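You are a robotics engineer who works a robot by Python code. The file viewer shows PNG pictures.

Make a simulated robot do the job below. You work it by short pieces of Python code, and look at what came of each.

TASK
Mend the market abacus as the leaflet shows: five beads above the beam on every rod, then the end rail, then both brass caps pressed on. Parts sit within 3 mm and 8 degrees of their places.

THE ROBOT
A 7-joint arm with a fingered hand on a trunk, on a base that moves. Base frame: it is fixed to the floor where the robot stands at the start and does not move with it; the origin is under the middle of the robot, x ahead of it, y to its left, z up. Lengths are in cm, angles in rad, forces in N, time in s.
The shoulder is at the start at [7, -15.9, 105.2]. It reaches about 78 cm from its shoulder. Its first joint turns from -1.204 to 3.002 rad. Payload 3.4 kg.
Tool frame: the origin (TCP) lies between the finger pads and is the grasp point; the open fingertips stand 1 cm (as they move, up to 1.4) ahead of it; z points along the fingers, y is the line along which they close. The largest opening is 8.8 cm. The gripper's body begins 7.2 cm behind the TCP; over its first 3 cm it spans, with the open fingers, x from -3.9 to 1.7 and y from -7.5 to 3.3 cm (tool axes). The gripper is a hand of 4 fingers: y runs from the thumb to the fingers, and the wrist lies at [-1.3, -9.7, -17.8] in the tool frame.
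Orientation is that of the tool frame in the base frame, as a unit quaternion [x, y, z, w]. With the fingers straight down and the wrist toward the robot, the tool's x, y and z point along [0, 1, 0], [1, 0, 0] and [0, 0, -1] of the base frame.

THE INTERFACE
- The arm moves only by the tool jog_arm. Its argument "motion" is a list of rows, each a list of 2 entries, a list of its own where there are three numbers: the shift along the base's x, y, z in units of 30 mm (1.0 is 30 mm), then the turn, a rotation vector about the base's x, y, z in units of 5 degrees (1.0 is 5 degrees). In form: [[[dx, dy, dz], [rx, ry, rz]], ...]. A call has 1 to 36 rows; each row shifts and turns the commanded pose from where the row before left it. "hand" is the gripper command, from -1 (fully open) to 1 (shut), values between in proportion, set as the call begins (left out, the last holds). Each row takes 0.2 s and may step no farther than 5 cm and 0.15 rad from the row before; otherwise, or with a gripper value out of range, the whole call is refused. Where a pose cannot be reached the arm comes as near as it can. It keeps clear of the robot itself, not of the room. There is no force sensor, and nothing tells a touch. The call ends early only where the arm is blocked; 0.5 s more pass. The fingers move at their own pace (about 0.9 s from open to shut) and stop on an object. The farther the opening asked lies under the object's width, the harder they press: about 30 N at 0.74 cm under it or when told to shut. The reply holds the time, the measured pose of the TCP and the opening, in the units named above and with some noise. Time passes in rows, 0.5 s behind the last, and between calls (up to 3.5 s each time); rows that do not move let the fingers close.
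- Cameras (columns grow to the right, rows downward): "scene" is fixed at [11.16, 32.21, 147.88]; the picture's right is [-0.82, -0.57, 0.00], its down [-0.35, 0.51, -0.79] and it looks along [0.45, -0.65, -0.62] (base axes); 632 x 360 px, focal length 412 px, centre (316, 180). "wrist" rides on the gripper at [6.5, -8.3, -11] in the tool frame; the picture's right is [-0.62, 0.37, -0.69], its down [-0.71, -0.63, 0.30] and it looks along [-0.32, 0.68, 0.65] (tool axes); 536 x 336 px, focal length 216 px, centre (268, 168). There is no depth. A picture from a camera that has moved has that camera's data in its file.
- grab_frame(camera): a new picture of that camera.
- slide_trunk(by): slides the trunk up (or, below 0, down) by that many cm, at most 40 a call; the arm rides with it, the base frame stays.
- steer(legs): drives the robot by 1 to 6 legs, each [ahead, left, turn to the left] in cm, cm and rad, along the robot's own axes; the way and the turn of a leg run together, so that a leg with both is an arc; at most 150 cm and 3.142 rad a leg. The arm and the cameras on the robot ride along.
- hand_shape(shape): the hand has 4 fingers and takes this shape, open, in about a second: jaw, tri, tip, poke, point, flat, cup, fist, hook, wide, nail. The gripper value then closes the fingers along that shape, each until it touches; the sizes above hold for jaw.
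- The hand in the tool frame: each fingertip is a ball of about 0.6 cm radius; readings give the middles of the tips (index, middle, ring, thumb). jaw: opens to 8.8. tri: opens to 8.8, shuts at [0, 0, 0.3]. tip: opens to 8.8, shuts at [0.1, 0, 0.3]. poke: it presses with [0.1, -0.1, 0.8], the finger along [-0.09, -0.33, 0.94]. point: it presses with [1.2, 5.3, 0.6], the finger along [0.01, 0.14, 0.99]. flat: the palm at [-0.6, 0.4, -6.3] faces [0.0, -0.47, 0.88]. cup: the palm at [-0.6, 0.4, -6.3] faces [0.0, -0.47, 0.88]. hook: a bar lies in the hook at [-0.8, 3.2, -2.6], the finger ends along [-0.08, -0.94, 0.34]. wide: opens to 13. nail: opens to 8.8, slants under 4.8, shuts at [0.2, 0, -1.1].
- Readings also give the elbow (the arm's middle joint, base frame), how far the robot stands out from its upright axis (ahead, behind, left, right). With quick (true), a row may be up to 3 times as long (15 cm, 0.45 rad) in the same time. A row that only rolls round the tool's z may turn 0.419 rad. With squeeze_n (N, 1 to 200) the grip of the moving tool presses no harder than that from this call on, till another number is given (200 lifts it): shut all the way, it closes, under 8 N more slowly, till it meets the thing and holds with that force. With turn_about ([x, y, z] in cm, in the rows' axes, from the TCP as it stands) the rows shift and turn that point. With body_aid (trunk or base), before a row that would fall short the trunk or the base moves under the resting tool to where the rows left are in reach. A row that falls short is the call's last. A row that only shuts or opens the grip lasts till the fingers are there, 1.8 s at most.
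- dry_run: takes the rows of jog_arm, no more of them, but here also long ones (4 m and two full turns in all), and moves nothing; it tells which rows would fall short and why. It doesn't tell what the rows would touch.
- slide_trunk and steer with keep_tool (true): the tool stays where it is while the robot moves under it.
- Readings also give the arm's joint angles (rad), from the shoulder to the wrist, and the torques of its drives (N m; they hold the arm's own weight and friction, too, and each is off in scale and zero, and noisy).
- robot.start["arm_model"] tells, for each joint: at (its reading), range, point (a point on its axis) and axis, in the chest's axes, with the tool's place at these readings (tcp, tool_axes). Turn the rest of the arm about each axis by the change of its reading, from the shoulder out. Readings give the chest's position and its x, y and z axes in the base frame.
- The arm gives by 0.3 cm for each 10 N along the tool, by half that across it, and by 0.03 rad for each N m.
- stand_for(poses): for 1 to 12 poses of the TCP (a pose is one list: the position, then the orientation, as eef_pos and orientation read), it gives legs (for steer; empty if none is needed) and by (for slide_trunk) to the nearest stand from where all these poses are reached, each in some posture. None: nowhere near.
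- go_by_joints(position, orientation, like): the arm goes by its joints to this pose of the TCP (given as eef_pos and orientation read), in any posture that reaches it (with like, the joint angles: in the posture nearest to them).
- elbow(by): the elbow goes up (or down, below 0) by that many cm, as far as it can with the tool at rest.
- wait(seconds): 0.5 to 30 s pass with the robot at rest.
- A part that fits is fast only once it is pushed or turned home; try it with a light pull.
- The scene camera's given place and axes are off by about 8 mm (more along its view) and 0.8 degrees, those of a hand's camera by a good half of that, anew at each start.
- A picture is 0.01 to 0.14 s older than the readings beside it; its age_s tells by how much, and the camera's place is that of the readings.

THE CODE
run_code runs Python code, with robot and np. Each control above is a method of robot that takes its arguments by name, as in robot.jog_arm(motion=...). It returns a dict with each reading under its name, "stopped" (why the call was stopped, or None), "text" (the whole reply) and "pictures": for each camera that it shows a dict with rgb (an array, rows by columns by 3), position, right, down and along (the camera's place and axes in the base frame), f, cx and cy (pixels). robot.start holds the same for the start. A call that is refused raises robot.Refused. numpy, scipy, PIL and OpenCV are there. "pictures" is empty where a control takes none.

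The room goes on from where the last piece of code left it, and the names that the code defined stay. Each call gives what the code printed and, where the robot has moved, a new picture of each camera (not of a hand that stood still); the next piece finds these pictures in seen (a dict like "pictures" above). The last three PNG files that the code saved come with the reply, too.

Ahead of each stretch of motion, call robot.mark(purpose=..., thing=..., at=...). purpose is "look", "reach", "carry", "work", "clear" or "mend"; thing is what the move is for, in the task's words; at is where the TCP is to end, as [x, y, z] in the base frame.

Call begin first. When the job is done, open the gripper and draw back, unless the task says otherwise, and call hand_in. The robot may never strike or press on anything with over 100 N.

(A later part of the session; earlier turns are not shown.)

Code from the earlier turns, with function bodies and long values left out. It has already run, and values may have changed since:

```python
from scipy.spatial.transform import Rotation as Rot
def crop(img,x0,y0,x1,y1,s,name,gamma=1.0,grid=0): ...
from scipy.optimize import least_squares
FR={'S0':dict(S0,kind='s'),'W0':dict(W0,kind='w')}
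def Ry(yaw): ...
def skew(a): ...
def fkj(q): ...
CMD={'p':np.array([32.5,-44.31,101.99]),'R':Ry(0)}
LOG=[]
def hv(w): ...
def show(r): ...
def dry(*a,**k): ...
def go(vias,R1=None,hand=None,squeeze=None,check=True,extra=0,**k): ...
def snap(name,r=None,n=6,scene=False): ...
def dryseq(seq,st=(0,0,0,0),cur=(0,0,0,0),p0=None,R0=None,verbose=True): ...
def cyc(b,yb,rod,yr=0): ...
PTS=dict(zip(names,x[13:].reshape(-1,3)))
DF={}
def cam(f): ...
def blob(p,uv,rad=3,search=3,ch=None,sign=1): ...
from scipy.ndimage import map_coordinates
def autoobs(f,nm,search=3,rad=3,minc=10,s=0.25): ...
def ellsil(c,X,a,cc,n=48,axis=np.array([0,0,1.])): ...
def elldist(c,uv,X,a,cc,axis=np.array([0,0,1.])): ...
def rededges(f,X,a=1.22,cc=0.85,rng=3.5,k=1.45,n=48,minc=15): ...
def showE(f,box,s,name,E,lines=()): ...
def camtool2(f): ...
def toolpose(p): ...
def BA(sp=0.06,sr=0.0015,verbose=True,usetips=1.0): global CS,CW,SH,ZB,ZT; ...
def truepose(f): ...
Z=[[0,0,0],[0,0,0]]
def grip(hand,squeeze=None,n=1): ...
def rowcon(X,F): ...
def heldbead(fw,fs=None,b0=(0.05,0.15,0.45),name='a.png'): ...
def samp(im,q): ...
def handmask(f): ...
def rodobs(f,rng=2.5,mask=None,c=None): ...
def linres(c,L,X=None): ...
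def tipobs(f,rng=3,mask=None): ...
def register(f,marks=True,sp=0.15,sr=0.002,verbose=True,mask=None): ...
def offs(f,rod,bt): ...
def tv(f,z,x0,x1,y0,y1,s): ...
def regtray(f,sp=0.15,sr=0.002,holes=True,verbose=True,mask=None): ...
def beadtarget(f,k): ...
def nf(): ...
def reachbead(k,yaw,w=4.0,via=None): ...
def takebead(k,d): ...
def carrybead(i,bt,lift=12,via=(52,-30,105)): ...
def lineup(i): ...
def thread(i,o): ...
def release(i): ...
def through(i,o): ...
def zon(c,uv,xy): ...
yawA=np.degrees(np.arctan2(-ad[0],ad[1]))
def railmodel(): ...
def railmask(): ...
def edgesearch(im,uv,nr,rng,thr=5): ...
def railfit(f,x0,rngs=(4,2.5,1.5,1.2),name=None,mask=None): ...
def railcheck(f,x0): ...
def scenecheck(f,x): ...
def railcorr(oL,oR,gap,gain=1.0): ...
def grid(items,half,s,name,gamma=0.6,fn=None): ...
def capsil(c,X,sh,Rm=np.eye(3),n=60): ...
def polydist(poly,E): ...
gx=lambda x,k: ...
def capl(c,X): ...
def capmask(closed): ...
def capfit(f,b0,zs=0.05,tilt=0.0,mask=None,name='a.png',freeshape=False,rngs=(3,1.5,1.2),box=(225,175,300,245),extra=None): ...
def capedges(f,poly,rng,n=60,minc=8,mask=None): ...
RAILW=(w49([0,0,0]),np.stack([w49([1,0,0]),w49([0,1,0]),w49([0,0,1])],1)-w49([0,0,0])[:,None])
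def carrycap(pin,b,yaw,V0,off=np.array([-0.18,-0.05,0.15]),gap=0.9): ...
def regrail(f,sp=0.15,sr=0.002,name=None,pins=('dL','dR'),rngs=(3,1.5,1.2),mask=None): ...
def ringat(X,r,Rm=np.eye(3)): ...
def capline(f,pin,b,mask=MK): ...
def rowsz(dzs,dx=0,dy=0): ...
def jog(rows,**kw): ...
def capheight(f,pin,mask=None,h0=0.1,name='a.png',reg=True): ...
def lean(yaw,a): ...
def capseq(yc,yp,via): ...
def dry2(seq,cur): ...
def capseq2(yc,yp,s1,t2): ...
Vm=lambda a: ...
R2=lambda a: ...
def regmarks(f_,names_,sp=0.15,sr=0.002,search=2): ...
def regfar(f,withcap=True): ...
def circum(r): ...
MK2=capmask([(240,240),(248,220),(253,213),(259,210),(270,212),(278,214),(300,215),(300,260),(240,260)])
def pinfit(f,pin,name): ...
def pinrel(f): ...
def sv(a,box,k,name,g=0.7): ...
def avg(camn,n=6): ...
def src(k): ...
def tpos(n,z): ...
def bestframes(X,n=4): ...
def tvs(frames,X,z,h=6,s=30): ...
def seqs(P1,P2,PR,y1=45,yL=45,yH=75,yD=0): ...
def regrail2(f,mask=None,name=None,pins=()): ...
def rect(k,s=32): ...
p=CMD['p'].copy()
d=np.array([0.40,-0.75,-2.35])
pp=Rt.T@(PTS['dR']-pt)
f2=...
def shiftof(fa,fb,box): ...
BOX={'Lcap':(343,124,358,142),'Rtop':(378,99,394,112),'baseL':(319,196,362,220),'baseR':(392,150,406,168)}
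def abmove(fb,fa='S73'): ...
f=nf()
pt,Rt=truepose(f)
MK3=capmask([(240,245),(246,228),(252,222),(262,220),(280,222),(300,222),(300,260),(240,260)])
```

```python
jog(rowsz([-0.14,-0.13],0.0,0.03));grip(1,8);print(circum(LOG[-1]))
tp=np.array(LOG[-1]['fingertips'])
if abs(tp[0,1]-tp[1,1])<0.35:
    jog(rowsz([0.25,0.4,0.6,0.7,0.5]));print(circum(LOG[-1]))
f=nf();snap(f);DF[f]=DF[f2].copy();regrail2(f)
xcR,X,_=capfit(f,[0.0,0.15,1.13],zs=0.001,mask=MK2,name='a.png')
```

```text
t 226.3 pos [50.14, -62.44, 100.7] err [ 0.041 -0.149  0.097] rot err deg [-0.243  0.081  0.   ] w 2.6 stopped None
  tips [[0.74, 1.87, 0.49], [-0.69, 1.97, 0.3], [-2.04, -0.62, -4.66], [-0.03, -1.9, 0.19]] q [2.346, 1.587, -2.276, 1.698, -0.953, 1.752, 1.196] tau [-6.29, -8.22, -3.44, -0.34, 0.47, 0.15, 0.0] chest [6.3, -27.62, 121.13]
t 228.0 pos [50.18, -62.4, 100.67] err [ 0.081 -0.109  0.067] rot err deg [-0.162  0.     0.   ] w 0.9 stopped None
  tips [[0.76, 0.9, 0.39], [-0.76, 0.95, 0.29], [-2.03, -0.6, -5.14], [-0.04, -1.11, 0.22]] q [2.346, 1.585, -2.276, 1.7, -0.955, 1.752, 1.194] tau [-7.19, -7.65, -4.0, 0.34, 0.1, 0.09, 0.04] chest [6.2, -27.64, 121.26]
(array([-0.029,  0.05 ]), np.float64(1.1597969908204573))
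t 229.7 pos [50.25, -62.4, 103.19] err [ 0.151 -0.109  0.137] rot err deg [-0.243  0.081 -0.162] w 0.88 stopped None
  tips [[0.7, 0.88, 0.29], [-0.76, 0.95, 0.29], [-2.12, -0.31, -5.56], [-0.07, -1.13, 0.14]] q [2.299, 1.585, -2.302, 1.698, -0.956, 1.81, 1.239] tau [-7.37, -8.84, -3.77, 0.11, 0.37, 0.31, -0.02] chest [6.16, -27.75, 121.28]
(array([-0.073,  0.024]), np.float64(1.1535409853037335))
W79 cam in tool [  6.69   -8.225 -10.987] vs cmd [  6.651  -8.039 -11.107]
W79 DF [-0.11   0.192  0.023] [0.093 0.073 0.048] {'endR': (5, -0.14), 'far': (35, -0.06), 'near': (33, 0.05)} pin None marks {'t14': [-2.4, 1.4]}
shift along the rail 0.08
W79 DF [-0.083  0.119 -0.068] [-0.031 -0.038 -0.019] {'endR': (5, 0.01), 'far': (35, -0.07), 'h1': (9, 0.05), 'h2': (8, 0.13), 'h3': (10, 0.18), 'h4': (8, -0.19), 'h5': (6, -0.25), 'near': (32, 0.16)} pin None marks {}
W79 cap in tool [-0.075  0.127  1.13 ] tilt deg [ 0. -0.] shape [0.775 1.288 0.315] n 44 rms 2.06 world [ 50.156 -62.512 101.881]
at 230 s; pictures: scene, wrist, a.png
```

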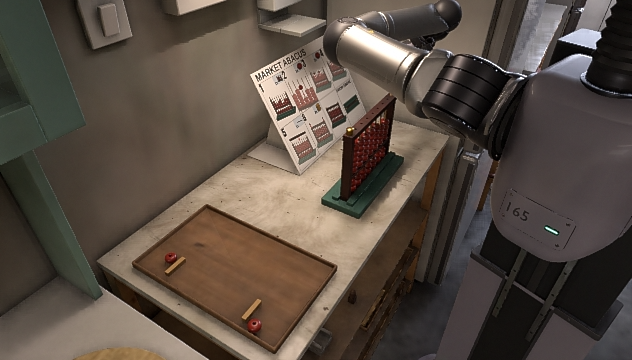

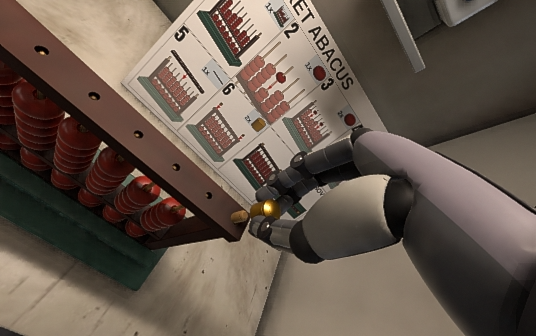

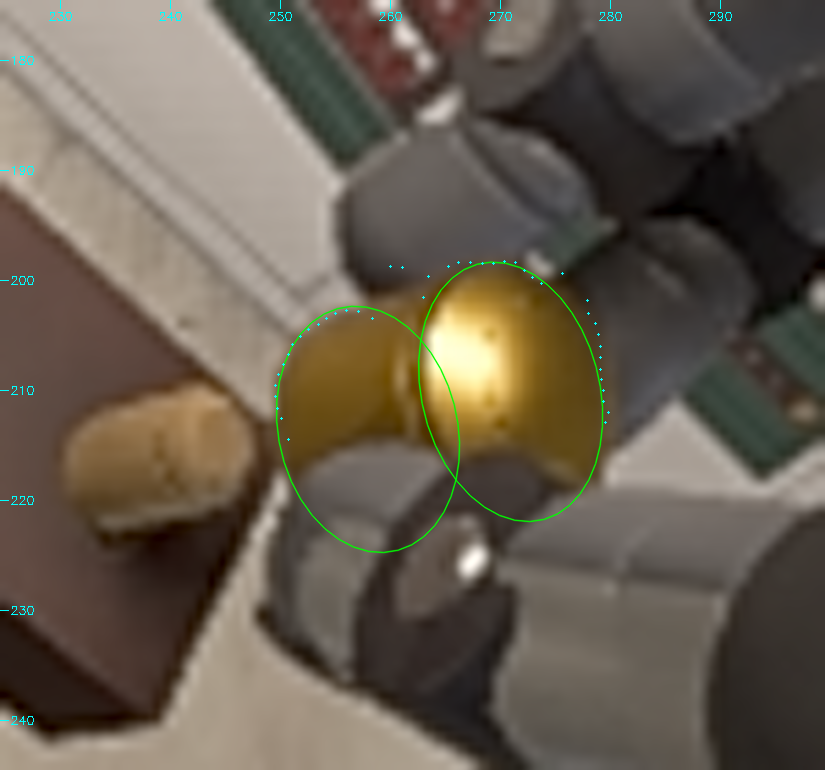

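```python
def stof(r): return (r['chest position'][0],r['chest position'][1],np.degrees(r['robot x, y, heading'][2]),r['chest position'][2]-105.19)
def armpts(q,st):
    p_,R_,J_,pts=fkj(np.array(q));Rz=Rot.from_euler('z',st[2],degrees=True).as_matrix()
    return pts@Rz.T+[st[0],st[1],105.19+st[3]]
def swivel(P_):
    s,e,w_=P_[1],P_[3],P_[5];a=(w_-s)/np.linalg.norm(w_-s);u=np.array([0,0,1.])-a*a[2];u/=np.linalg.norm(u);v=np.cross(a,u);d=e-s
    return np.degrees(np.arctan2(d@v,d@u))
ABP=np.array([[49.11+(50.11-49.11)*t,-38.82+(-62.27+38.82)*t,z] for t in np.linspace(-0.05,1.05,23) for z in (100.5,95,90,85)])
def clear(P_):
    S_=np.vstack([P_[3]+(P_[5]-P_[3])*t for t in np.linspace(0,1,20)]+[P_[1]+(P_[3]-P_[1])*t for t in np.linspace(0,1,20)])
    return np.linalg.norm(S_[:,None]-ABP[None],axis=2).min()
for i_ in list(range(0,49,3))+[49,51,53,58,59,60,61,63,64,65,73,74,len(LOG)-1]:
    r_=LOG[i_];P_=armpts(r_['joint angles'],stof(r_));print(i_,r_['eef_pos'],'elbow',r_['elbow'],'model',P_[3].round(0),'swivel',round(swivel(P_)),'clear',round(clear(P_),1))
print(P_.round(1))
```

```text
0 [48.31, -26.23, 116.89] elbow [26.01, -7.81, 144.74] model [ 26.  -8. 145.] swivel -29 clear 36.2
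3 [60.63, -6.89, 79.85] elbow [38.82, -0.35, 121.58] model [ 39.  -0. 122.] swivel -38 clear 26.4
6 [49.93, -53.55, 101.97] elbow [33.12, -27.87, 130.36] model [ 33. -28. 131.] swivel -38 clear 21.9
9 [49.92, -53.85, 98.0] elbow [32.67, -29.33, 128.55] model [ 33. -30. 129.] swivel -35 clear 18.4
12 [51.44, -3.37, 79.79] elbow [38.25, -0.03, 124.58] model [ 38.   0. 125.] swivel -29 clear 28.4
15 [49.43, -44.63, 98.1] elbow [32.73, -24.27, 135.17] model [ 33. -25. 135.] swivel -24 clear 18.4
18 [57.96, 1.44, 79.61] elbow [35.14, 5.75, 123.21] model [ 36.   5. 123.] swivel -30 clear 37.3
21 [49.97, -53.33, 98.1] elbow [30.97, -30.0, 130.07] model [ 31. -31. 131.] swivel -22 clear 18.4
24 [41.85, -4.37, 79.8] elbow [40.21, -12.51, 126.69] model [ 40. -12. 127.] swivel -3 clear 26.1
27 [49.6, -44.09, 97.93] elbow [32.03, -25.02, 135.66] model [ 32. -25. 136.] swivel -20 clear 18.3
30 [50.37, -17.43, 79.86] elbow [40.93, -10.83, 125.56] model [ 41. -11. 126.] swivel -23 clear 19.3
33 [49.36, -47.47, 98.22] elbow [31.55, -26.96, 134.59] model [ 31. -27. 135.] swivel -20 clear 18.6
36 [41.86, -14.17, 79.77] elbow [38.23, -21.95, 126.83] model [ 38. -22. 127.] swivel 0 clear 15.6
39 [49.82, -53.9, 98.04] elbow [31.33, -30.33, 129.93] model [ 31. -31. 130.] swivel -25 clear 18.4
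42 [57.93, -12.54, 79.86] elbow [40.95, -14.39, 119.25] model [ 41. -15. 119.] swivel -15 clear 18.2
45 [49.86, -50.57, 102.07] elbow [31.05, -27.53, 134.64] model [ 31. -28. 134.] swivel -22 clear 21.9
48 [49.86, -50.62, 98.82] elbow [30.8, -28.86, 132.77] model [ 31. -29. 133.] swivel -20 clear 19.0
49 [67.48, -16.1, 82.97] elbow [40.61, -12.58, 123.94] model [ 41. -13. 124.] swivel -13 clear 20.8
51 [67.35, -16.26, 79.9] elbow [40.96, -12.71, 121.08] model [ 41. -13. 121.] swivel -15 clear 20.6
53 [49.18, -38.83, 102.71] elbow [30.41, -20.5, 140.47] model [ 30. -20. 141.] swivel -18 clear 22.6
58 [49.04, -38.71, 104.42] elbow [30.08, -19.08, 141.2] model [ 30. -20. 141.] swivel -19 clear 24.1
59 [67.35, -15.55, 104.39] elbow [40.21, -17.17, 141.26] model [ 40. -18. 141.] swivel -19 clear 28.8
60 [67.27, -15.56, 85.46] elbow [40.16, -17.26, 122.08] model [ 40. -17. 122.] swivel -19 clear 18.6
61 [75.7, -9.7, 82.28] elbow [50.31, -19.64, 106.76] model [ 50. -20. 107.] swivel -20 clear 18.0
63 [75.64, -9.69, 79.83] elbow [50.69, -20.04, 104.54] model [ 51. -20. 104.] swivel -21 clear 17.4
64 [75.63, -9.63, 98.79] elbow [50.92, -20.23, 123.29] model [ 51. -20. 124.] swivel -18 clear 28.0
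65 [50.08, -62.24, 102.78] elbow [49.36, -35.27, 119.83] model [ 49. -35. 120.] swivel -91 clear 19.7
73 [44.73, -54.1, 112.94] elbow [49.95, -30.31, 126.64] model [ 50. -31. 127.] swivel -87 clear 27.0
74 [49.72, -61.49, 102.9] elbow [49.39, -34.85, 121.65] model [ 50. -35. 122.] swivel -88 clear 21.1
81 [50.25, -62.4, 103.19] elbow [49.24, -35.39, 121.17] model [ 49. -36. 121.] swivel -90 clear 20.6
[[ 16.8 -23.5 121.3]
 [ 23.2 -25.3 121.3]
 [ 31.2 -27.6 121.3]
 [ 49.2 -35.8 121.1]
 [ 48.1 -45.6 121.1]
 [ 40.2 -63.8 121.2]
 [ 43.5 -63.8 116.8]]
at 230 s; pictures: none, as the robot has not moved
```

```python
ZFL=78.67;y1=40
P1=np.array([63.0,-16.0,ZFL]);bR=np.array([-0.03,0.06,1.03])
g=P1-Ry(y1)@bR;h=g+[0,0,0.45];p=CMD['p'].copy()
V=[p+[0.3,1.5,2.8],(55,-45,106.5),(60,-26,103),h+[0,-0.5,8],h];k_=dict(R1=Ry(y1),rad=[2.5,8,10,6],rspan=(0.05,0.6),vmax=3.6,acc=0.9)
if dry(V,**k_):
    robot.mark(purpose='mend',thing='brass cap',at=[float(a) for a in g])
    go(V,**k_);f=nf();snap(f,scene=True);print(LOG[-1]['elbow'],circum(LOG[-1]))
    regtray(f,holes=False);pt,Rt=truepose(f);print('true',pt,'true-cmd',pt-CMD['p'])
    x_,X,_=capfit(f,bR,zs=0.001,mask=MK2,name='a.png')
```

```text
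22 rows: every row is in reach
t 235.2 pos [62.87, -16.21, 80.24] err [-0.065 -0.194  0.09 ] rot err deg [-0.208  0.097 -0.055] w 0.91 stopped None
  tips [[0.89, 0.83, 0.4], [-0.76, 0.95, 0.29], [-2.12, -0.31, -5.56], [-0.05, -1.04, 0.17]] q [1.635, 0.543, -0.764, 1.81, -0.651, 1.052, 0.857] tau [10.48, -0.58, -2.44, -0.29, 0.26, 0.32, 0.08] chest [6.16, -27.54, 120.6]
W80 cam in tool [  6.7    -8.265 -10.981] vs cmd [  6.62   -8.394 -11.09 ]
[44.9, -6.96, 119.87] (array([0.008, 0.102]), np.float64(1.143704776724317))
W80 DF [ 0.019 -0.069 -0.089] [ 0.002  0.018 -0.046] beads {'H': (44, 0.42)} marks {'t6': [0.1, 0.7], 't7': [-0.2, -0.0], 't8': [-0.2, -0.8], 't9': [0.0, 0.1]}
true [ 62.76  -16.24   80.213] true-cmd [-0.175 -0.224  0.063]
W80 cap in tool [0.033 0.1   1.03 ] tilt deg [ 0. -0.] shape [0.775 1.288 0.315] n 28 rms 1.67 world [ 62.815 -16.156  79.182]
at 235 s; pictures: scene, wrist, a.png
```

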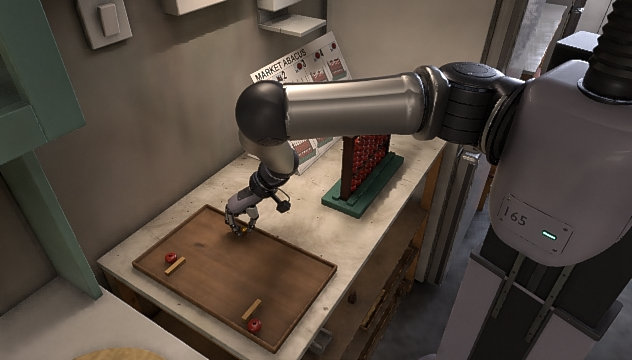

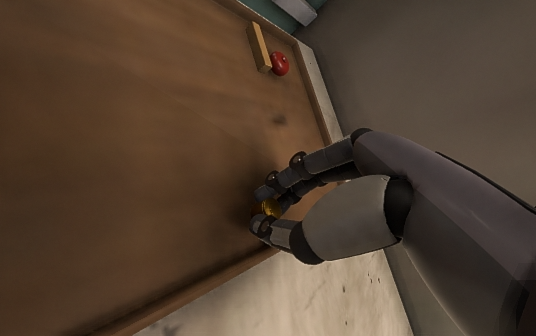

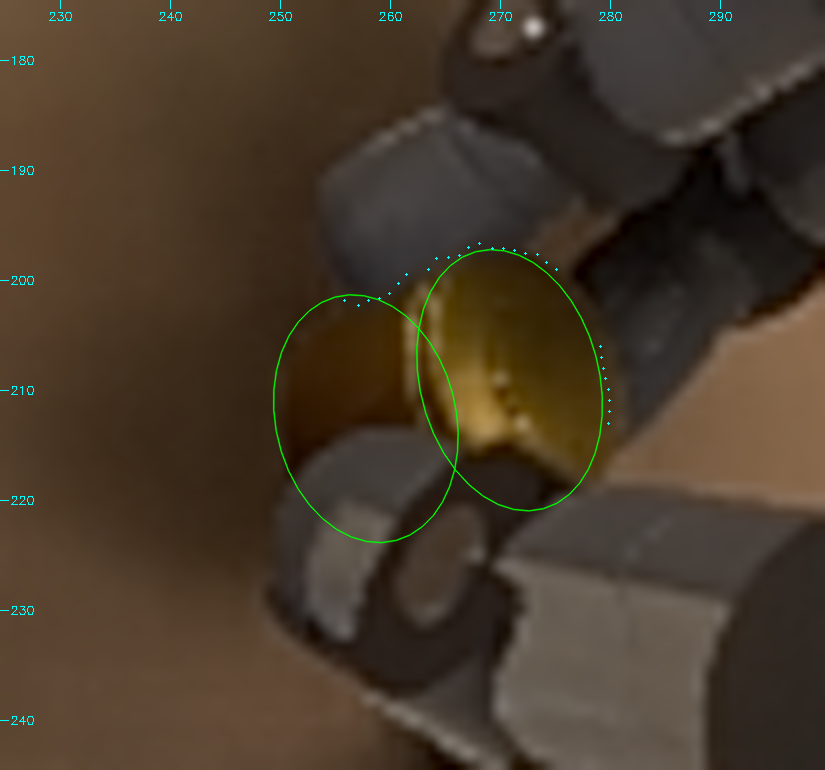

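```python
jog(rowsz([-0.22,-0.2,-0.12]));zrel=LOG[-1]['eef_pos'][2]
grip(hv(3.3));f=nf();snap(f,scene=True);regtray(f,holes=False);pt,Rt=truepose(f);print('true',pt,'true-cmd',pt-CMD['p'])
zc=(pt[2]+LOG[-1]['eef_pos'][2])/2-78.67
x_,X,_=capfit(f,[0.03,0.1,zc],zs=0.001,mask=None,name='a.png')
PARK={'R':dict(cmd=CMD['p'].copy(),R=CMD['R'].copy(),X=X.copy(),b=x_[:3].copy(),f=f)}
```

```text
t 236.3 pos [62.95, -16.25, 79.73] err [ 0.015 -0.234  0.12 ] rot err deg [-0.208  0.097 -0.055] w 0.91 stopped None
  tips [[0.89, 0.83, 0.4], [-0.76, 0.95, 0.29], [-2.12, -0.31, -5.56], [-0.05, -1.04, 0.17]] q [1.623, 0.546, -0.75, 1.799, -0.642, 1.049, 0.852] tau [9.78, -0.17, -2.26, -0.42, 0.3, 0.33, 0.05] chest [6.15, -27.54, 120.6]
t 237.8 pos [62.94, -16.25, 79.73] err [ 0.005 -0.234  0.12 ] rot err deg [-0.208  0.097 -0.055] w 3.38 stopped None
  tips [[0.74, 2.28, 0.31], [-0.8, 2.34, 0.3], [-2.08, -0.51, -4.66], [-0.07, -2.31, 0.13]] q [1.623, 0.546, -0.75, 1.799, -0.642, 1.049, 0.852] tau [10.02, -0.6, -2.28, -0.42, 0.34, 0.35, 0.05] chest [6.15, -27.54, 120.6]
W81 cam in tool [  6.754  -8.298 -10.971] vs cmd [  6.598  -8.399 -11.11 ]
W81 DF [-0.044 -0.087 -0.369] [ 0.038 -0.005 -0.005] beads {'H': (43, 0.3)} marks {}
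true [ 62.525 -16.301  79.84 ] true-cmd [-0.41  -0.285  0.23 ]
W81 cap in tool [-0.014  0.089  1.115] tilt deg [0. 0.] shape [0.775 1.288 0.315] n 60 rms 1.03 world [ 62.601 -16.26   78.724]
at 238 s; pictures: scene, wrist, a.png
```

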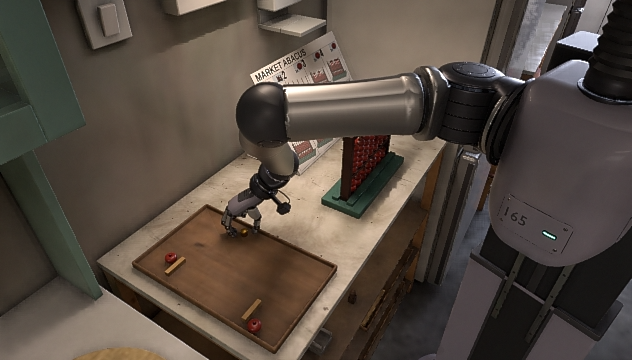

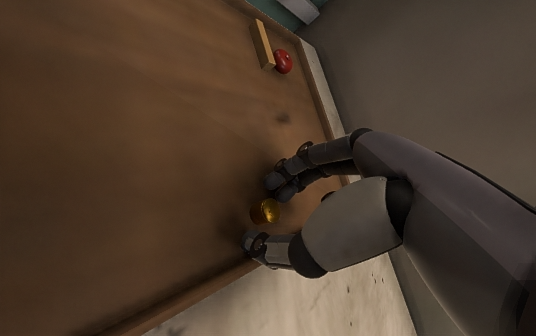

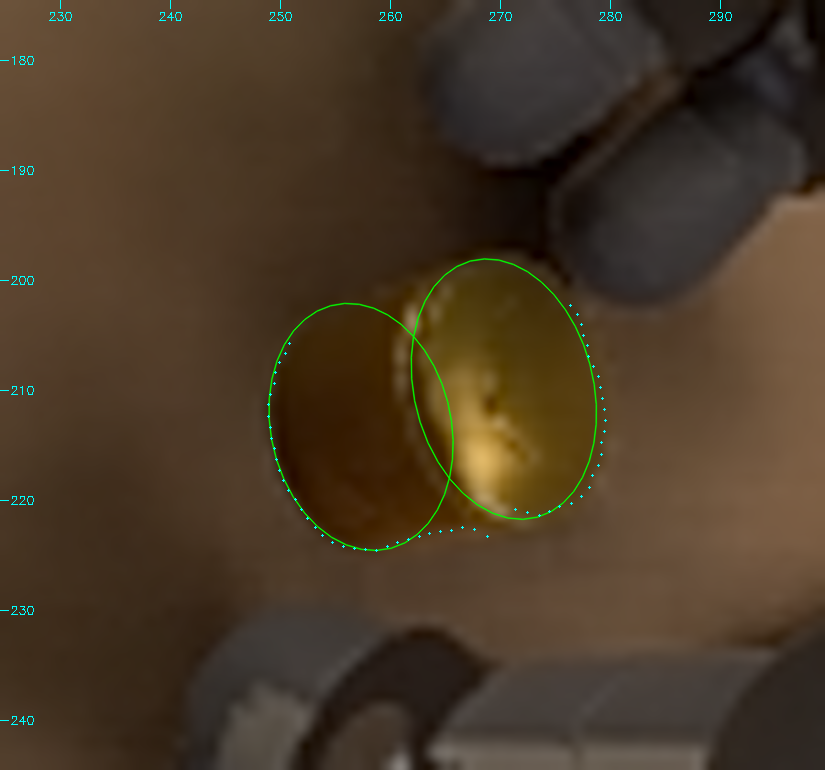

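```python
yL=40;T=PTS['dL'];gCap=np.array([0.02,0.10,0.0])
g=np.r_[T[:2],100.45]-Ry(yL)@gCap;h=g+[0.1,0.1,2.3];p=CMD['p'].copy()
V=[p+[0,0,12],(56.5,-25,105),np.r_[h[:2],106],h];k_=dict(R1=Ry(yL),rad=[8,9,2.5],vmax=3.8,acc=1.0)
if dry(V+[g],**dict(k_,rad=[8,9,2.5,0.1])) and dry(V,**k_):
    robot.mark(purpose='mend',thing='brass cap',at=[float(a) for a in g])
    go(V,**k_);f=nf();snap(f,scene=True);print(LOG[-1]['elbow'])
    E,L=regrail2(f);pt,Rt=truepose(f);print('true',pt,'true-cmd',pt-CMD['p'],'pin in tool',Rt.T@(T-pt))
    zc=(pt[2]+LOG[-1]['eef_pos'][2]-0.05)/2-99.47
    x_,X,_=capfit(f,np.r_[(Rt.T@(T-pt))[:2],zc],zs=0.001,name='a.png')
    showE(f,(100,100,400,336),4,'b.png',[E])
```

```text
17 rows: every row is in reach
16 rows: every row is in reach
t 241.7 pos [49.16, -38.89, 102.85] err [ 0.009 -0.091  0.1  ] rot err deg [-0.152 -0.055 -0.055] w 3.41 stopped None
  tips [[0.81, 2.29, 0.42], [-0.8, 2.34, 0.3], [-2.08, -0.51, -4.66], [-0.07, -2.31, 0.13]] q [2.279, 0.838, -1.96, 2.309, -1.48, 1.705, 0.506] tau [1.05, -7.28, -2.57, -1.05, 0.24, 0.36, 0.07] chest [6.22, -27.61, 120.4]
W82 cam in tool [  6.448  -8.151 -11.179] vs cmd [  6.41   -8.185 -11.27 ]
[48.09, -19.43, 132.34]
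W82 DF [-0.173 -0.127 -0.076] [ 0.068 -0.13   0.019] {'far': (12, -0.35)} pin None marks {'t1': [0.1, 0.0], 't2': [0.1, 0.0], 't3': [0.0, -0.0], 't4': [0.2, -0.0], 't5': [-0.0, -0.1], 't6': [0.1, 0.0], 't7': [0.1, 0.1], 't8': [-0.0, 0.2], 't10': [-0.2, -0.3], 't11': [-0.1, 0.3], 't12': [0.2, -0.0]}
shift along the rail 0.06
W82 DF [-0.259 -0.188 -0.072] [ 0.01  -0.035 -0.039] {'endL': (8, -0.0), 'far': (12, -0.05), 'h6': (9, 0.1), 'h7': (7, 0.0), 'near': (17, 0.1)} pin None marks {'t1': [0.0, 0.0], 't2': [0.0, -0.1], 't3': [-0.0, -0.1], 't4': [0.1, -0.0], 't5': [-0.0, -0.1], 't6': [0.0, 0.0], 't7': [0.1, 0.0], 't8': [-0.0, 0.2], 't10': [-0.2, -0.3], 't11': [-0.1, 0.3], 't12': [0.2, -0.0]}
true [ 49.106 -38.854 102.835] true-cmd [-0.045 -0.055  0.085] pin in tool [0.028 0.034 2.27 ]
W82 cap in tool [0.026 0.048 3.347] tilt deg [ 0. -0.] shape [0.775 1.288 0.315] n 77 rms 1.59 world [ 49.126 -38.817  99.487]
at 242 s; pictures: scene, wrist, a.png, b.png
```

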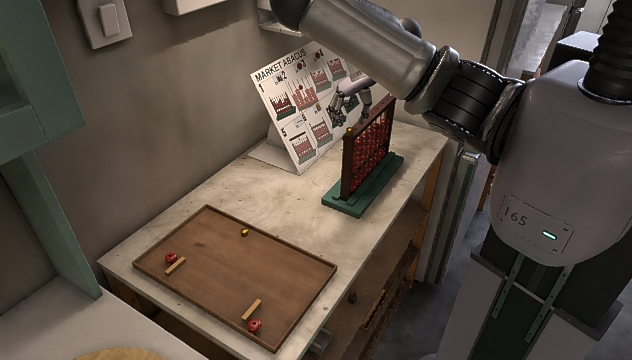

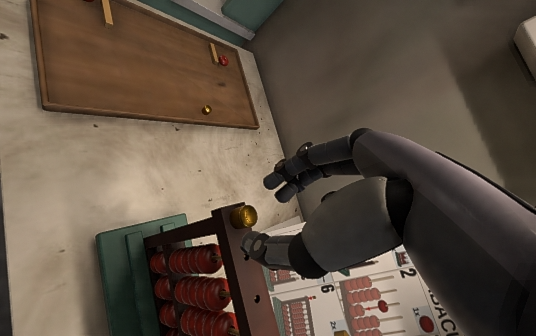

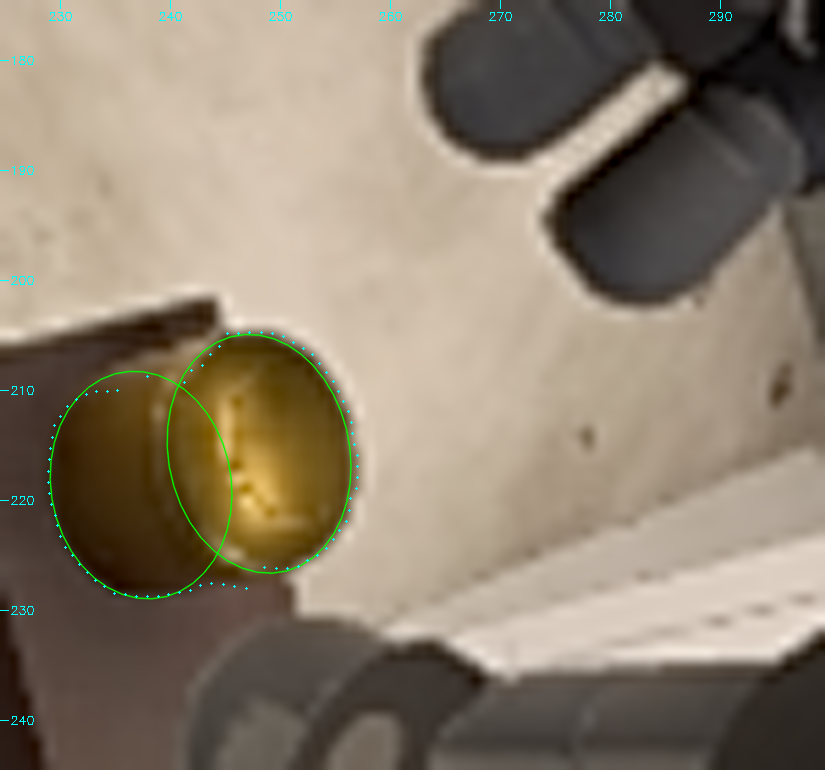

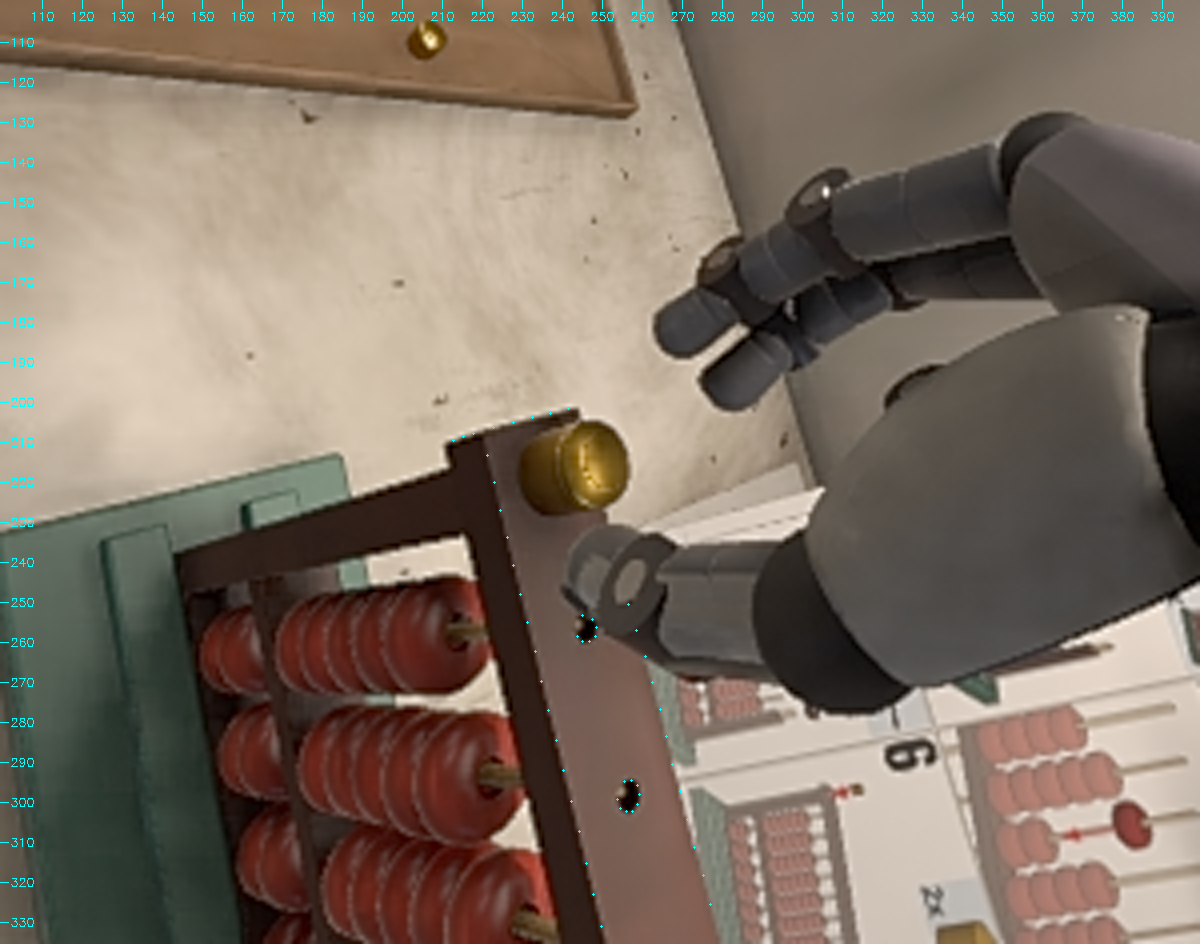

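```python
fh=f
go([CMD['p']+[-0.01,-0.01,-2.28]],vmax=1.0,acc=0.5);f=nf();snap(f);DF[f]=np.zeros(6)
E,L=regrail2(f);pt,Rt=truepose(f);pp=Rt.T@(T-pt);print('true',pt,'true-cmd',pt-CMD['p'],'pin in tool',pp)
if np.hypot(pp[0]-0.0,pp[1]-0.06)<0.16 and 100.4<pt[2]<100.7:
    grip(1,14);print(circum(LOG[-1]))
    jog(rowsz([0.15,0.25,0.25,0.15]));print(circum(LOG[-1]))
    f=nf();snap(f,scene=True);regrail2(f);abmove('S'+f[1:]);pt,Rt=truepose(f);print('true',pt,'true-cmd',pt-CMD['p'],'pin in tool',Rt.T@(T-pt))
    x_,X,_=capfit(f,[0.0,0.1,1.07],zs=0.001,mask=MK2,name='a.png')
```

```text
t 243.5 pos [49.21, -38.88, 100.67] err [ 0.069 -0.071  0.2  ] rot err deg [-0.208  0.097 -0.055] w 3.41 stopped None
  tips [[0.81, 2.29, 0.42], [-0.8, 2.34, 0.3], [-2.08, -0.51, -4.66], [-0.07, -2.31, 0.13]] q [2.295, 0.876, -1.901, 2.307, -1.435, 1.66, 0.463] tau [0.54, -7.39, -2.29, -1.09, 0.18, 0.38, 0.04] chest [6.22, -27.61, 120.4]
W83 cam in tool [  6.714  -8.267 -11.021] vs cmd [  6.642  -8.213 -11.24 ]
W83 DF [-0.039 -0.003 -0.016] [0.043 0.085 0.019] {'endL': (6, 0.02), 'far': (9, 0.14), 'near': (14, 0.01)} pin None marks {'t1': [-0.0, 0.1], 't2': [0.0, 0.0], 't3': [-0.1, -0.2], 't4': [0.1, 0.0], 't5': [0.0, -0.0], 't6': [-0.0, -0.0], 't7': [0.2, 0.3], 't8': [-0.1, 0.3], 't10': [-0.3, -0.4], 't11': [-0.1, 0.0], 't12': [-0.0, -0.0]}
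shift along the rail 0.0
W83 DF [-0.043 -0.013 -0.07 ] [0.024 0.113 0.008] {'endL': (6, 0.1), 'far': (9, 0.21), 'h6': (10, -0.08), 'h7': (6, -0.53), 'near': (13, 0.03)} pin None marks {'t1': [-0.0, 0.1], 't2': [-0.1, 0.1], 't3': [-0.1, -0.1], 't4': [0.1, 0.0], 't5': [-0.1, -0.1], 't6': [0.0, -0.0], 't7': [0.2, 0.3], 't8': [-0.1, 0.4], 't10': [-0.2, -0.4], 't11': [-0.1, 0.0], 't12': [0.1, -0.0]}
true [ 49.074 -38.924 100.625] true-cmd [-0.067 -0.115  0.155] pin in tool [0.055 0.099 0.059]
t 245.2 pos [49.16, -38.84, 100.62] err [ 0.019 -0.031  0.15 ] rot err deg [-0.152 -0.055 -0.055] w 0.66 stopped None
  tips [[0.79, 0.88, 0.38], [-0.69, 0.9, 0.31], [-2.14, -0.49, -4.93], [-0.14, -1.08, 0.22]] q [2.295, 0.876, -1.899, 2.307, -1.433, 1.66, 0.463] tau [1.54, -5.74, -2.65, -1.24, 0.08, 0.19, 0.05] chest [6.24, -27.59, 120.4]
(array([0.038, 0.036]), np.float64(1.1301398708794048))
t 246.5 pos [49.21, -38.85, 101.51] err [ 0.069 -0.041  0.24 ] rot err deg [-0.208  0.097 -0.055] w 0.53 stopped None
  tips [[0.74, 0.77, 0.41], [-0.83, 0.92, 0.41], [-2.27, -0.26, -5.5], [-0.03, -0.96, 0.18]] q [2.286, 0.86, -1.92, 2.307, -1.449, 1.677, 0.48] tau [0.61, -7.44, -2.84, -1.51, 0.15, 0.55, 0.1] chest [6.24, -27.62, 120.41]
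(array([-0.115,  0.114]), np.float64(1.0774595578038417))
W84 cam in tool [  6.638  -8.253 -10.971] vs cmd [  6.588  -8.18  -11.23 ]
W84 DF [-0.046 -0.076 -0.038] [ 0.034  0.021 -0.006] {'endL': (7, -0.06), 'far': (11, 0.06), 'near': (16, -0.01)} pin None marks {'t1': [-0.0, -0.3], 't2': [0.0, -0.1], 't3': [-0.0, -0.1], 't4': [-0.1, -0.1], 't5': [0.0, 0.0], 't6': [0.0, 0.2], 't7': [-0.1, 0.0], 't8': [-0.1, 0.1], 't10': [0.1, 0.1], 't11': [0.1, 0.4], 't12': [-0.1, -0.2]}
shift along the rail -0.02
W84 DF [-0.048 -0.073 -0.047] [0.033 0.025 0.002] {'endL': (7, -0.01), 'far': (12, -0.09), 'h6': (10, -0.0), 'h7': (10, 0.05), 'near': (16, 0.11)} pin None marks {'t1': [-0.0, -0.3], 't2': [0.0, -0.1], 't3': [-0.0, -0.1], 't4': [-0.1, -0.1], 't5': [0.0, 0.0], 't6': [0.0, 0.2], 't7': [-0.1, 0.0], 't8': [-0.1, 0.1], 't10': [0.1, 0.1], 't11': [0.1, 0.4], 't12': [-0.1, -0.2]}
abacus shift px {'Lcap': [0.05, -0.33], 'Rtop': [-0.0, 0.01], 'baseL': [0.03, 0.01], 'baseR': [0.04, 0.04]}
true [ 49.145 -38.884 101.41 ] true-cmd [ 0.004 -0.074  0.14 ] pin in tool [0.072 0.02  0.844]
W84 cap in tool [0.053 0.036 1.07 ] tilt deg [ 0. -0.] shape [0.775 1.288 0.315] n 38 rms 2.73 world [ 49.139 -38.825 100.339]
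at 246 s; pictures: scene, wrist, a.png
```

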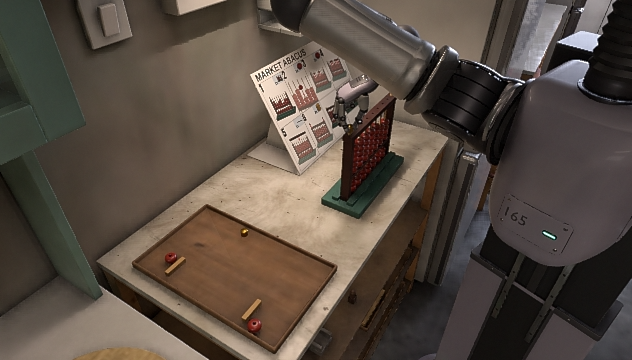

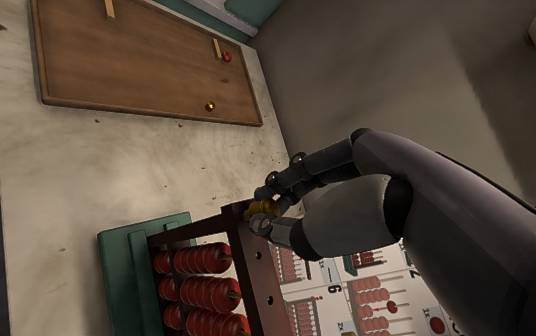

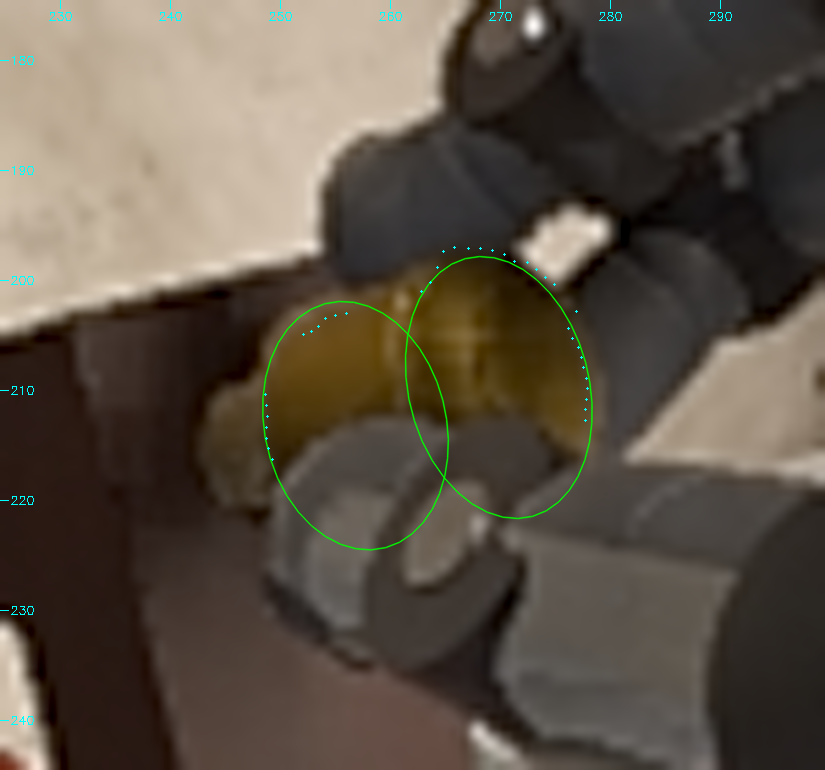

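```python
P2=np.array([56.0,-16.0,ZFL]);bL=np.array([0.0,0.08,1.12])
g=P2-Ry(yL)@bL;h=g+[0,0,0.4];p=CMD['p'].copy()
V=[p+[0,0,4.2],(54.5,-25,104),h+[0,-0.5,8],h];k_=dict(R1=Ry(yL),rad=[2.4,9,6],vmax=3.6,acc=0.8)
if dry(V,**k_):
    robot.mark(purpose='mend',thing='brass cap',at=[float(a) for a in g])
    go(V,hand=1,squeeze=9,**k_);f=nf();snap(f,scene=True);print(LOG[-1]['elbow'],circum(LOG[-1]))
    regtray(f,holes=False);pt,Rt=truepose(f);print('true',pt,'true-cmd',pt-CMD['p'])
    x_,X,_=capfit(f,bL,zs=0.001,mask=MK2,name='a.png')
```

```text
16 rows: every row is in reach
t 250.1 pos [55.97, -16.07, 80.3] err [ 0.031 -0.019  0.11 ] rot err deg [-0.208  0.097 -0.055] w 0.6 stopped None
  tips [[0.74, 0.77, 0.41], [-0.61, 0.92, 0.26], [-2.27, -0.26, -5.5], [-0.04, -1.11, 0.18]] q [1.733, 0.513, -0.686, 2.072, -0.527, 1.127, 0.621] tau [9.07, -0.82, -1.56, -0.09, 0.36, 0.4, 0.0] chest [6.29, -27.6, 120.24]
W85 cam in tool [  6.637  -8.175 -11.012] vs cmd [  6.629  -8.116 -11.14 ]
[43.93, -6.19, 122.01] (array([-0.03 , -0.012]), np.float64(1.097806021847332))
W85 DF [ 0.018 -0.062 -0.126] [ 0.081 -0.001 -0.055] beads {'H': (37, 0.25)} marks {'t6': [0.2, -0.0], 't7': [-0.1, -0.5], 't8': [0.0, 0.9], 't9': [-0.1, -0.3], 't15': [-0.1, 0.4]}
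true [ 55.95  -16.108  80.332] true-cmd [ 0.011 -0.056  0.142]
W85 cap in tool [0.025 0.057 1.12 ] tilt deg [ 0. -0.] shape [0.775 1.288 0.315] n 30 rms 1.28 world [ 55.978 -16.058  79.212]
at 250 s; pictures: scene, wrist, a.png
```

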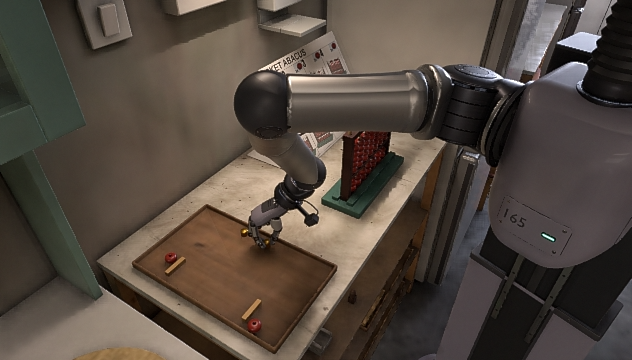

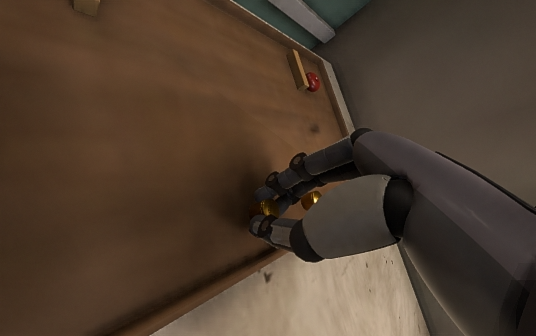

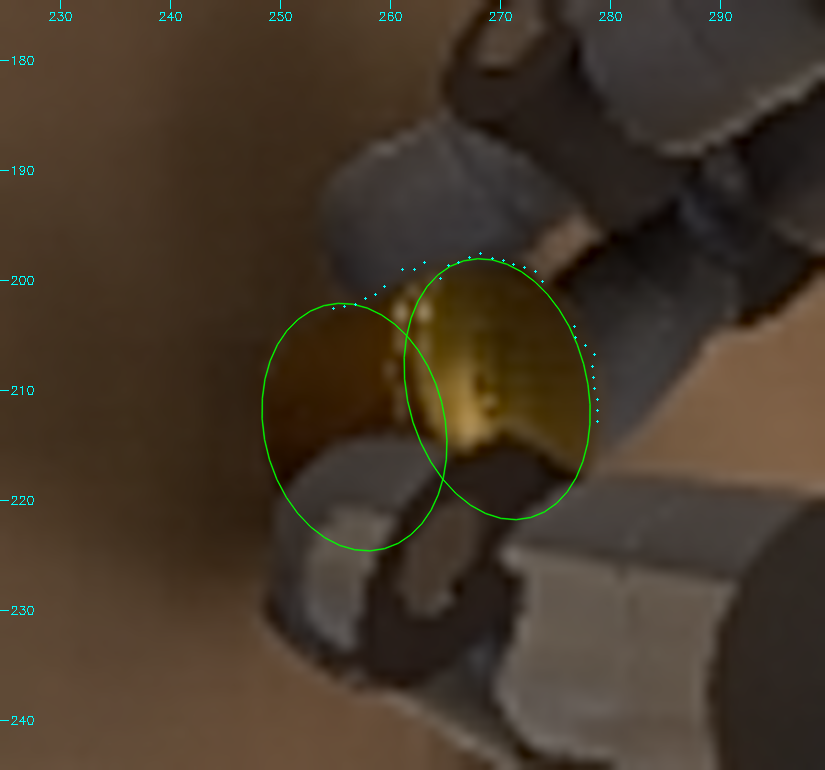

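```python
jog(rowsz([-0.22,-0.2,-0.12]))
grip(hv(3.3));f=nf();snap(f);DF[f]=DF['W85'].copy();pt,Rt=truepose(f)
zc=LOG[-1]['eef_pos'][2]-78.66
x_,X,_=capfit(f,[0.03,0.08,zc],zs=0.001,mask=None,name='c.png')
PARK['L']=dict(cmd=CMD['p'].copy(),R=CMD['R'].copy(),X=X.copy(),b=x_[:3].copy(),f=f)
okc=np.hypot(x_[0],x_[1]-0.08)<0.3
gA=np.r_[RAILW[0][:2],99.18]-Ry(yawA)@np.array([0,0.03,0]);h=gA+[0.08,0.05,3.0];p=CMD['p'].copy()
V=[p+[0,0,12],(56,-25,105),(53,-42,106),np.r_[h[:2],105.5],h];k_=dict(R1=Ry(yawA),rad=[8,8,5,2.2],rspan=(0.62,0.93),vmax=3.8,acc=1.0)
if okc and dry(V+[gA],**dict(k_,rad=[8,8,5,2.2,0.1],rspan=(0.58,0.87))) and dry(V,**k_):
    robot.mark(purpose='mend',thing='end rail',at=[float(a) for a in gA])
    go(V,hand=hv(4.0),**k_);f=nf();snap(f,scene=True);print(LOG[-1]['elbow'])
    E,L=regrail2(f,mask=handmask(f),pins=('dL','dR'));pt,Rt=truepose(f);print('true',pt,'true-cmd',pt-CMD['p'],'rail in tool',Rt.T@(RAILW[0]-pt),np.degrees(Rot.from_matrix(Rt.T@RAILW[1]).as_rotvec()))
    showE(f,(40,0,400,336),3,'a.png',[E])
```

```text
t 250.9 pos [56.0, -15.96, 79.8] err [0.061 0.091 0.15 ] rot err deg [-0.152 -0.055 -0.055] w 0.61 stopped None
  tips [[0.72, 0.81, 0.39], [-0.61, 0.92, 0.26], [-2.27, -0.26, -5.5], [-0.04, -1.11, 0.18]] q [1.717, 0.518, -0.668, 2.059, -0.515, 1.127, 0.614] tau [8.45, -0.93, -0.96, 0.15, 0.1, 0.3, -0.01] chest [6.26, -27.62, 120.25]
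t 252.5 pos [55.95, -16.15, 79.63] err [ 0.011 -0.099 -0.02 ] rot err deg [-0.208  0.097 -0.055] w 3.29 stopped None
  tips [[0.73, 2.21, 0.31], [-0.7, 2.33, 0.3], [-2.12, -0.61, -4.65], [-0.05, -2.44, 0.29]] q [1.714, 0.52, -0.665, 2.058, -0.515, 1.127, 0.614] tau [9.92, -1.42, -1.64, 0.21, 0.23, 0.41, 0.05] chest [6.28, -27.61, 120.24]
W86 cam in tool [  6.759  -8.164 -11.142] vs cmd [  6.703  -8.172 -11.14 ]
W86 cap in tool [ 0.031 -0.03   0.97 ] tilt deg [-0.  0.] shape [0.775 1.288 0.315] n 63 rms 0.8 world [ 55.821 -16.082  78.825]
24 rows: every row is in reach
23 rows: every row is in reach
t 257.6 pos [49.71, -50.68, 102.24] err [ 0.086 -0.116  0.06 ] rot err deg [0.158 0.166 0.07 ] w 3.87 stopped None
  tips [[0.77, 2.6, 0.24], [-0.67, 2.63, 0.35], [-2.12, -0.61, -4.65], [-0.04, -2.76, 0.36]] q [2.456, 1.082, -2.192, 2.164, -1.232, 1.559, 0.955] tau [-1.38, -8.12, -2.7, -1.49, 0.51, 0.19, 0.0] chest [6.26, -27.56, 120.59]
W87 cam in tool [  6.745  -8.448 -11.137] vs cmd [  6.583  -8.344 -11.24 ]
[49.38, -26.29, 130.03]
W87 DF [-0.063 -0.08   0.072] [-0.033  0.051  0.022] {'endL': (8, -0.16), 'endR': (7, 0.01), 'far': (30, -0.12), 'near': (43, 0.16)} pin None marks {'t2': [-0.1, -0.2], 't6': [0.0, 0.1], 't7': [-0.3, -0.0], 't8': [0.1, 0.3], 't9': [-0.3, -0.1], 't10': [-0.0, -0.0], 't14': [0.1, -0.1], 't15': [0.0, 0.1]}
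shift along the rail -0.02
W87 DF [-0.027 -0.068  0.042] [-0.031  0.036  0.015] {'endL': (8, -0.14), 'endR': (6, -0.05), 'far': (18, -0.1), 'h1': (10, -0.05), 'h2': (2, -0.2), 'h4': (5, -0.0), 'h5': (8, 0.24), 'h6': (9, 0.19), 'h7': (10, 0.19), 'near': (46, 0.1)} pin [-0.01 -0.15 -0.15 -0.6 ] marks {'t2': [-0.1, -0.1], 't6': [0.1, 0.1], 't7': [-0.2, -0.1], 't8': [0.2, 0.3], 't9': [-0.2, -0.1], 't10': [-0.0, -0.1], 't14': [0.1, -0.1], 't15': [0.1, 0.1]}
true [ 49.483 -50.622 102.249] true-cmd [-0.14  -0.057  0.069] rail in tool [0.003 0.101 2.847] [-1.431  0.044  0.23 ]
at 258 s; pictures: scene, wrist, c.png, a.png
```

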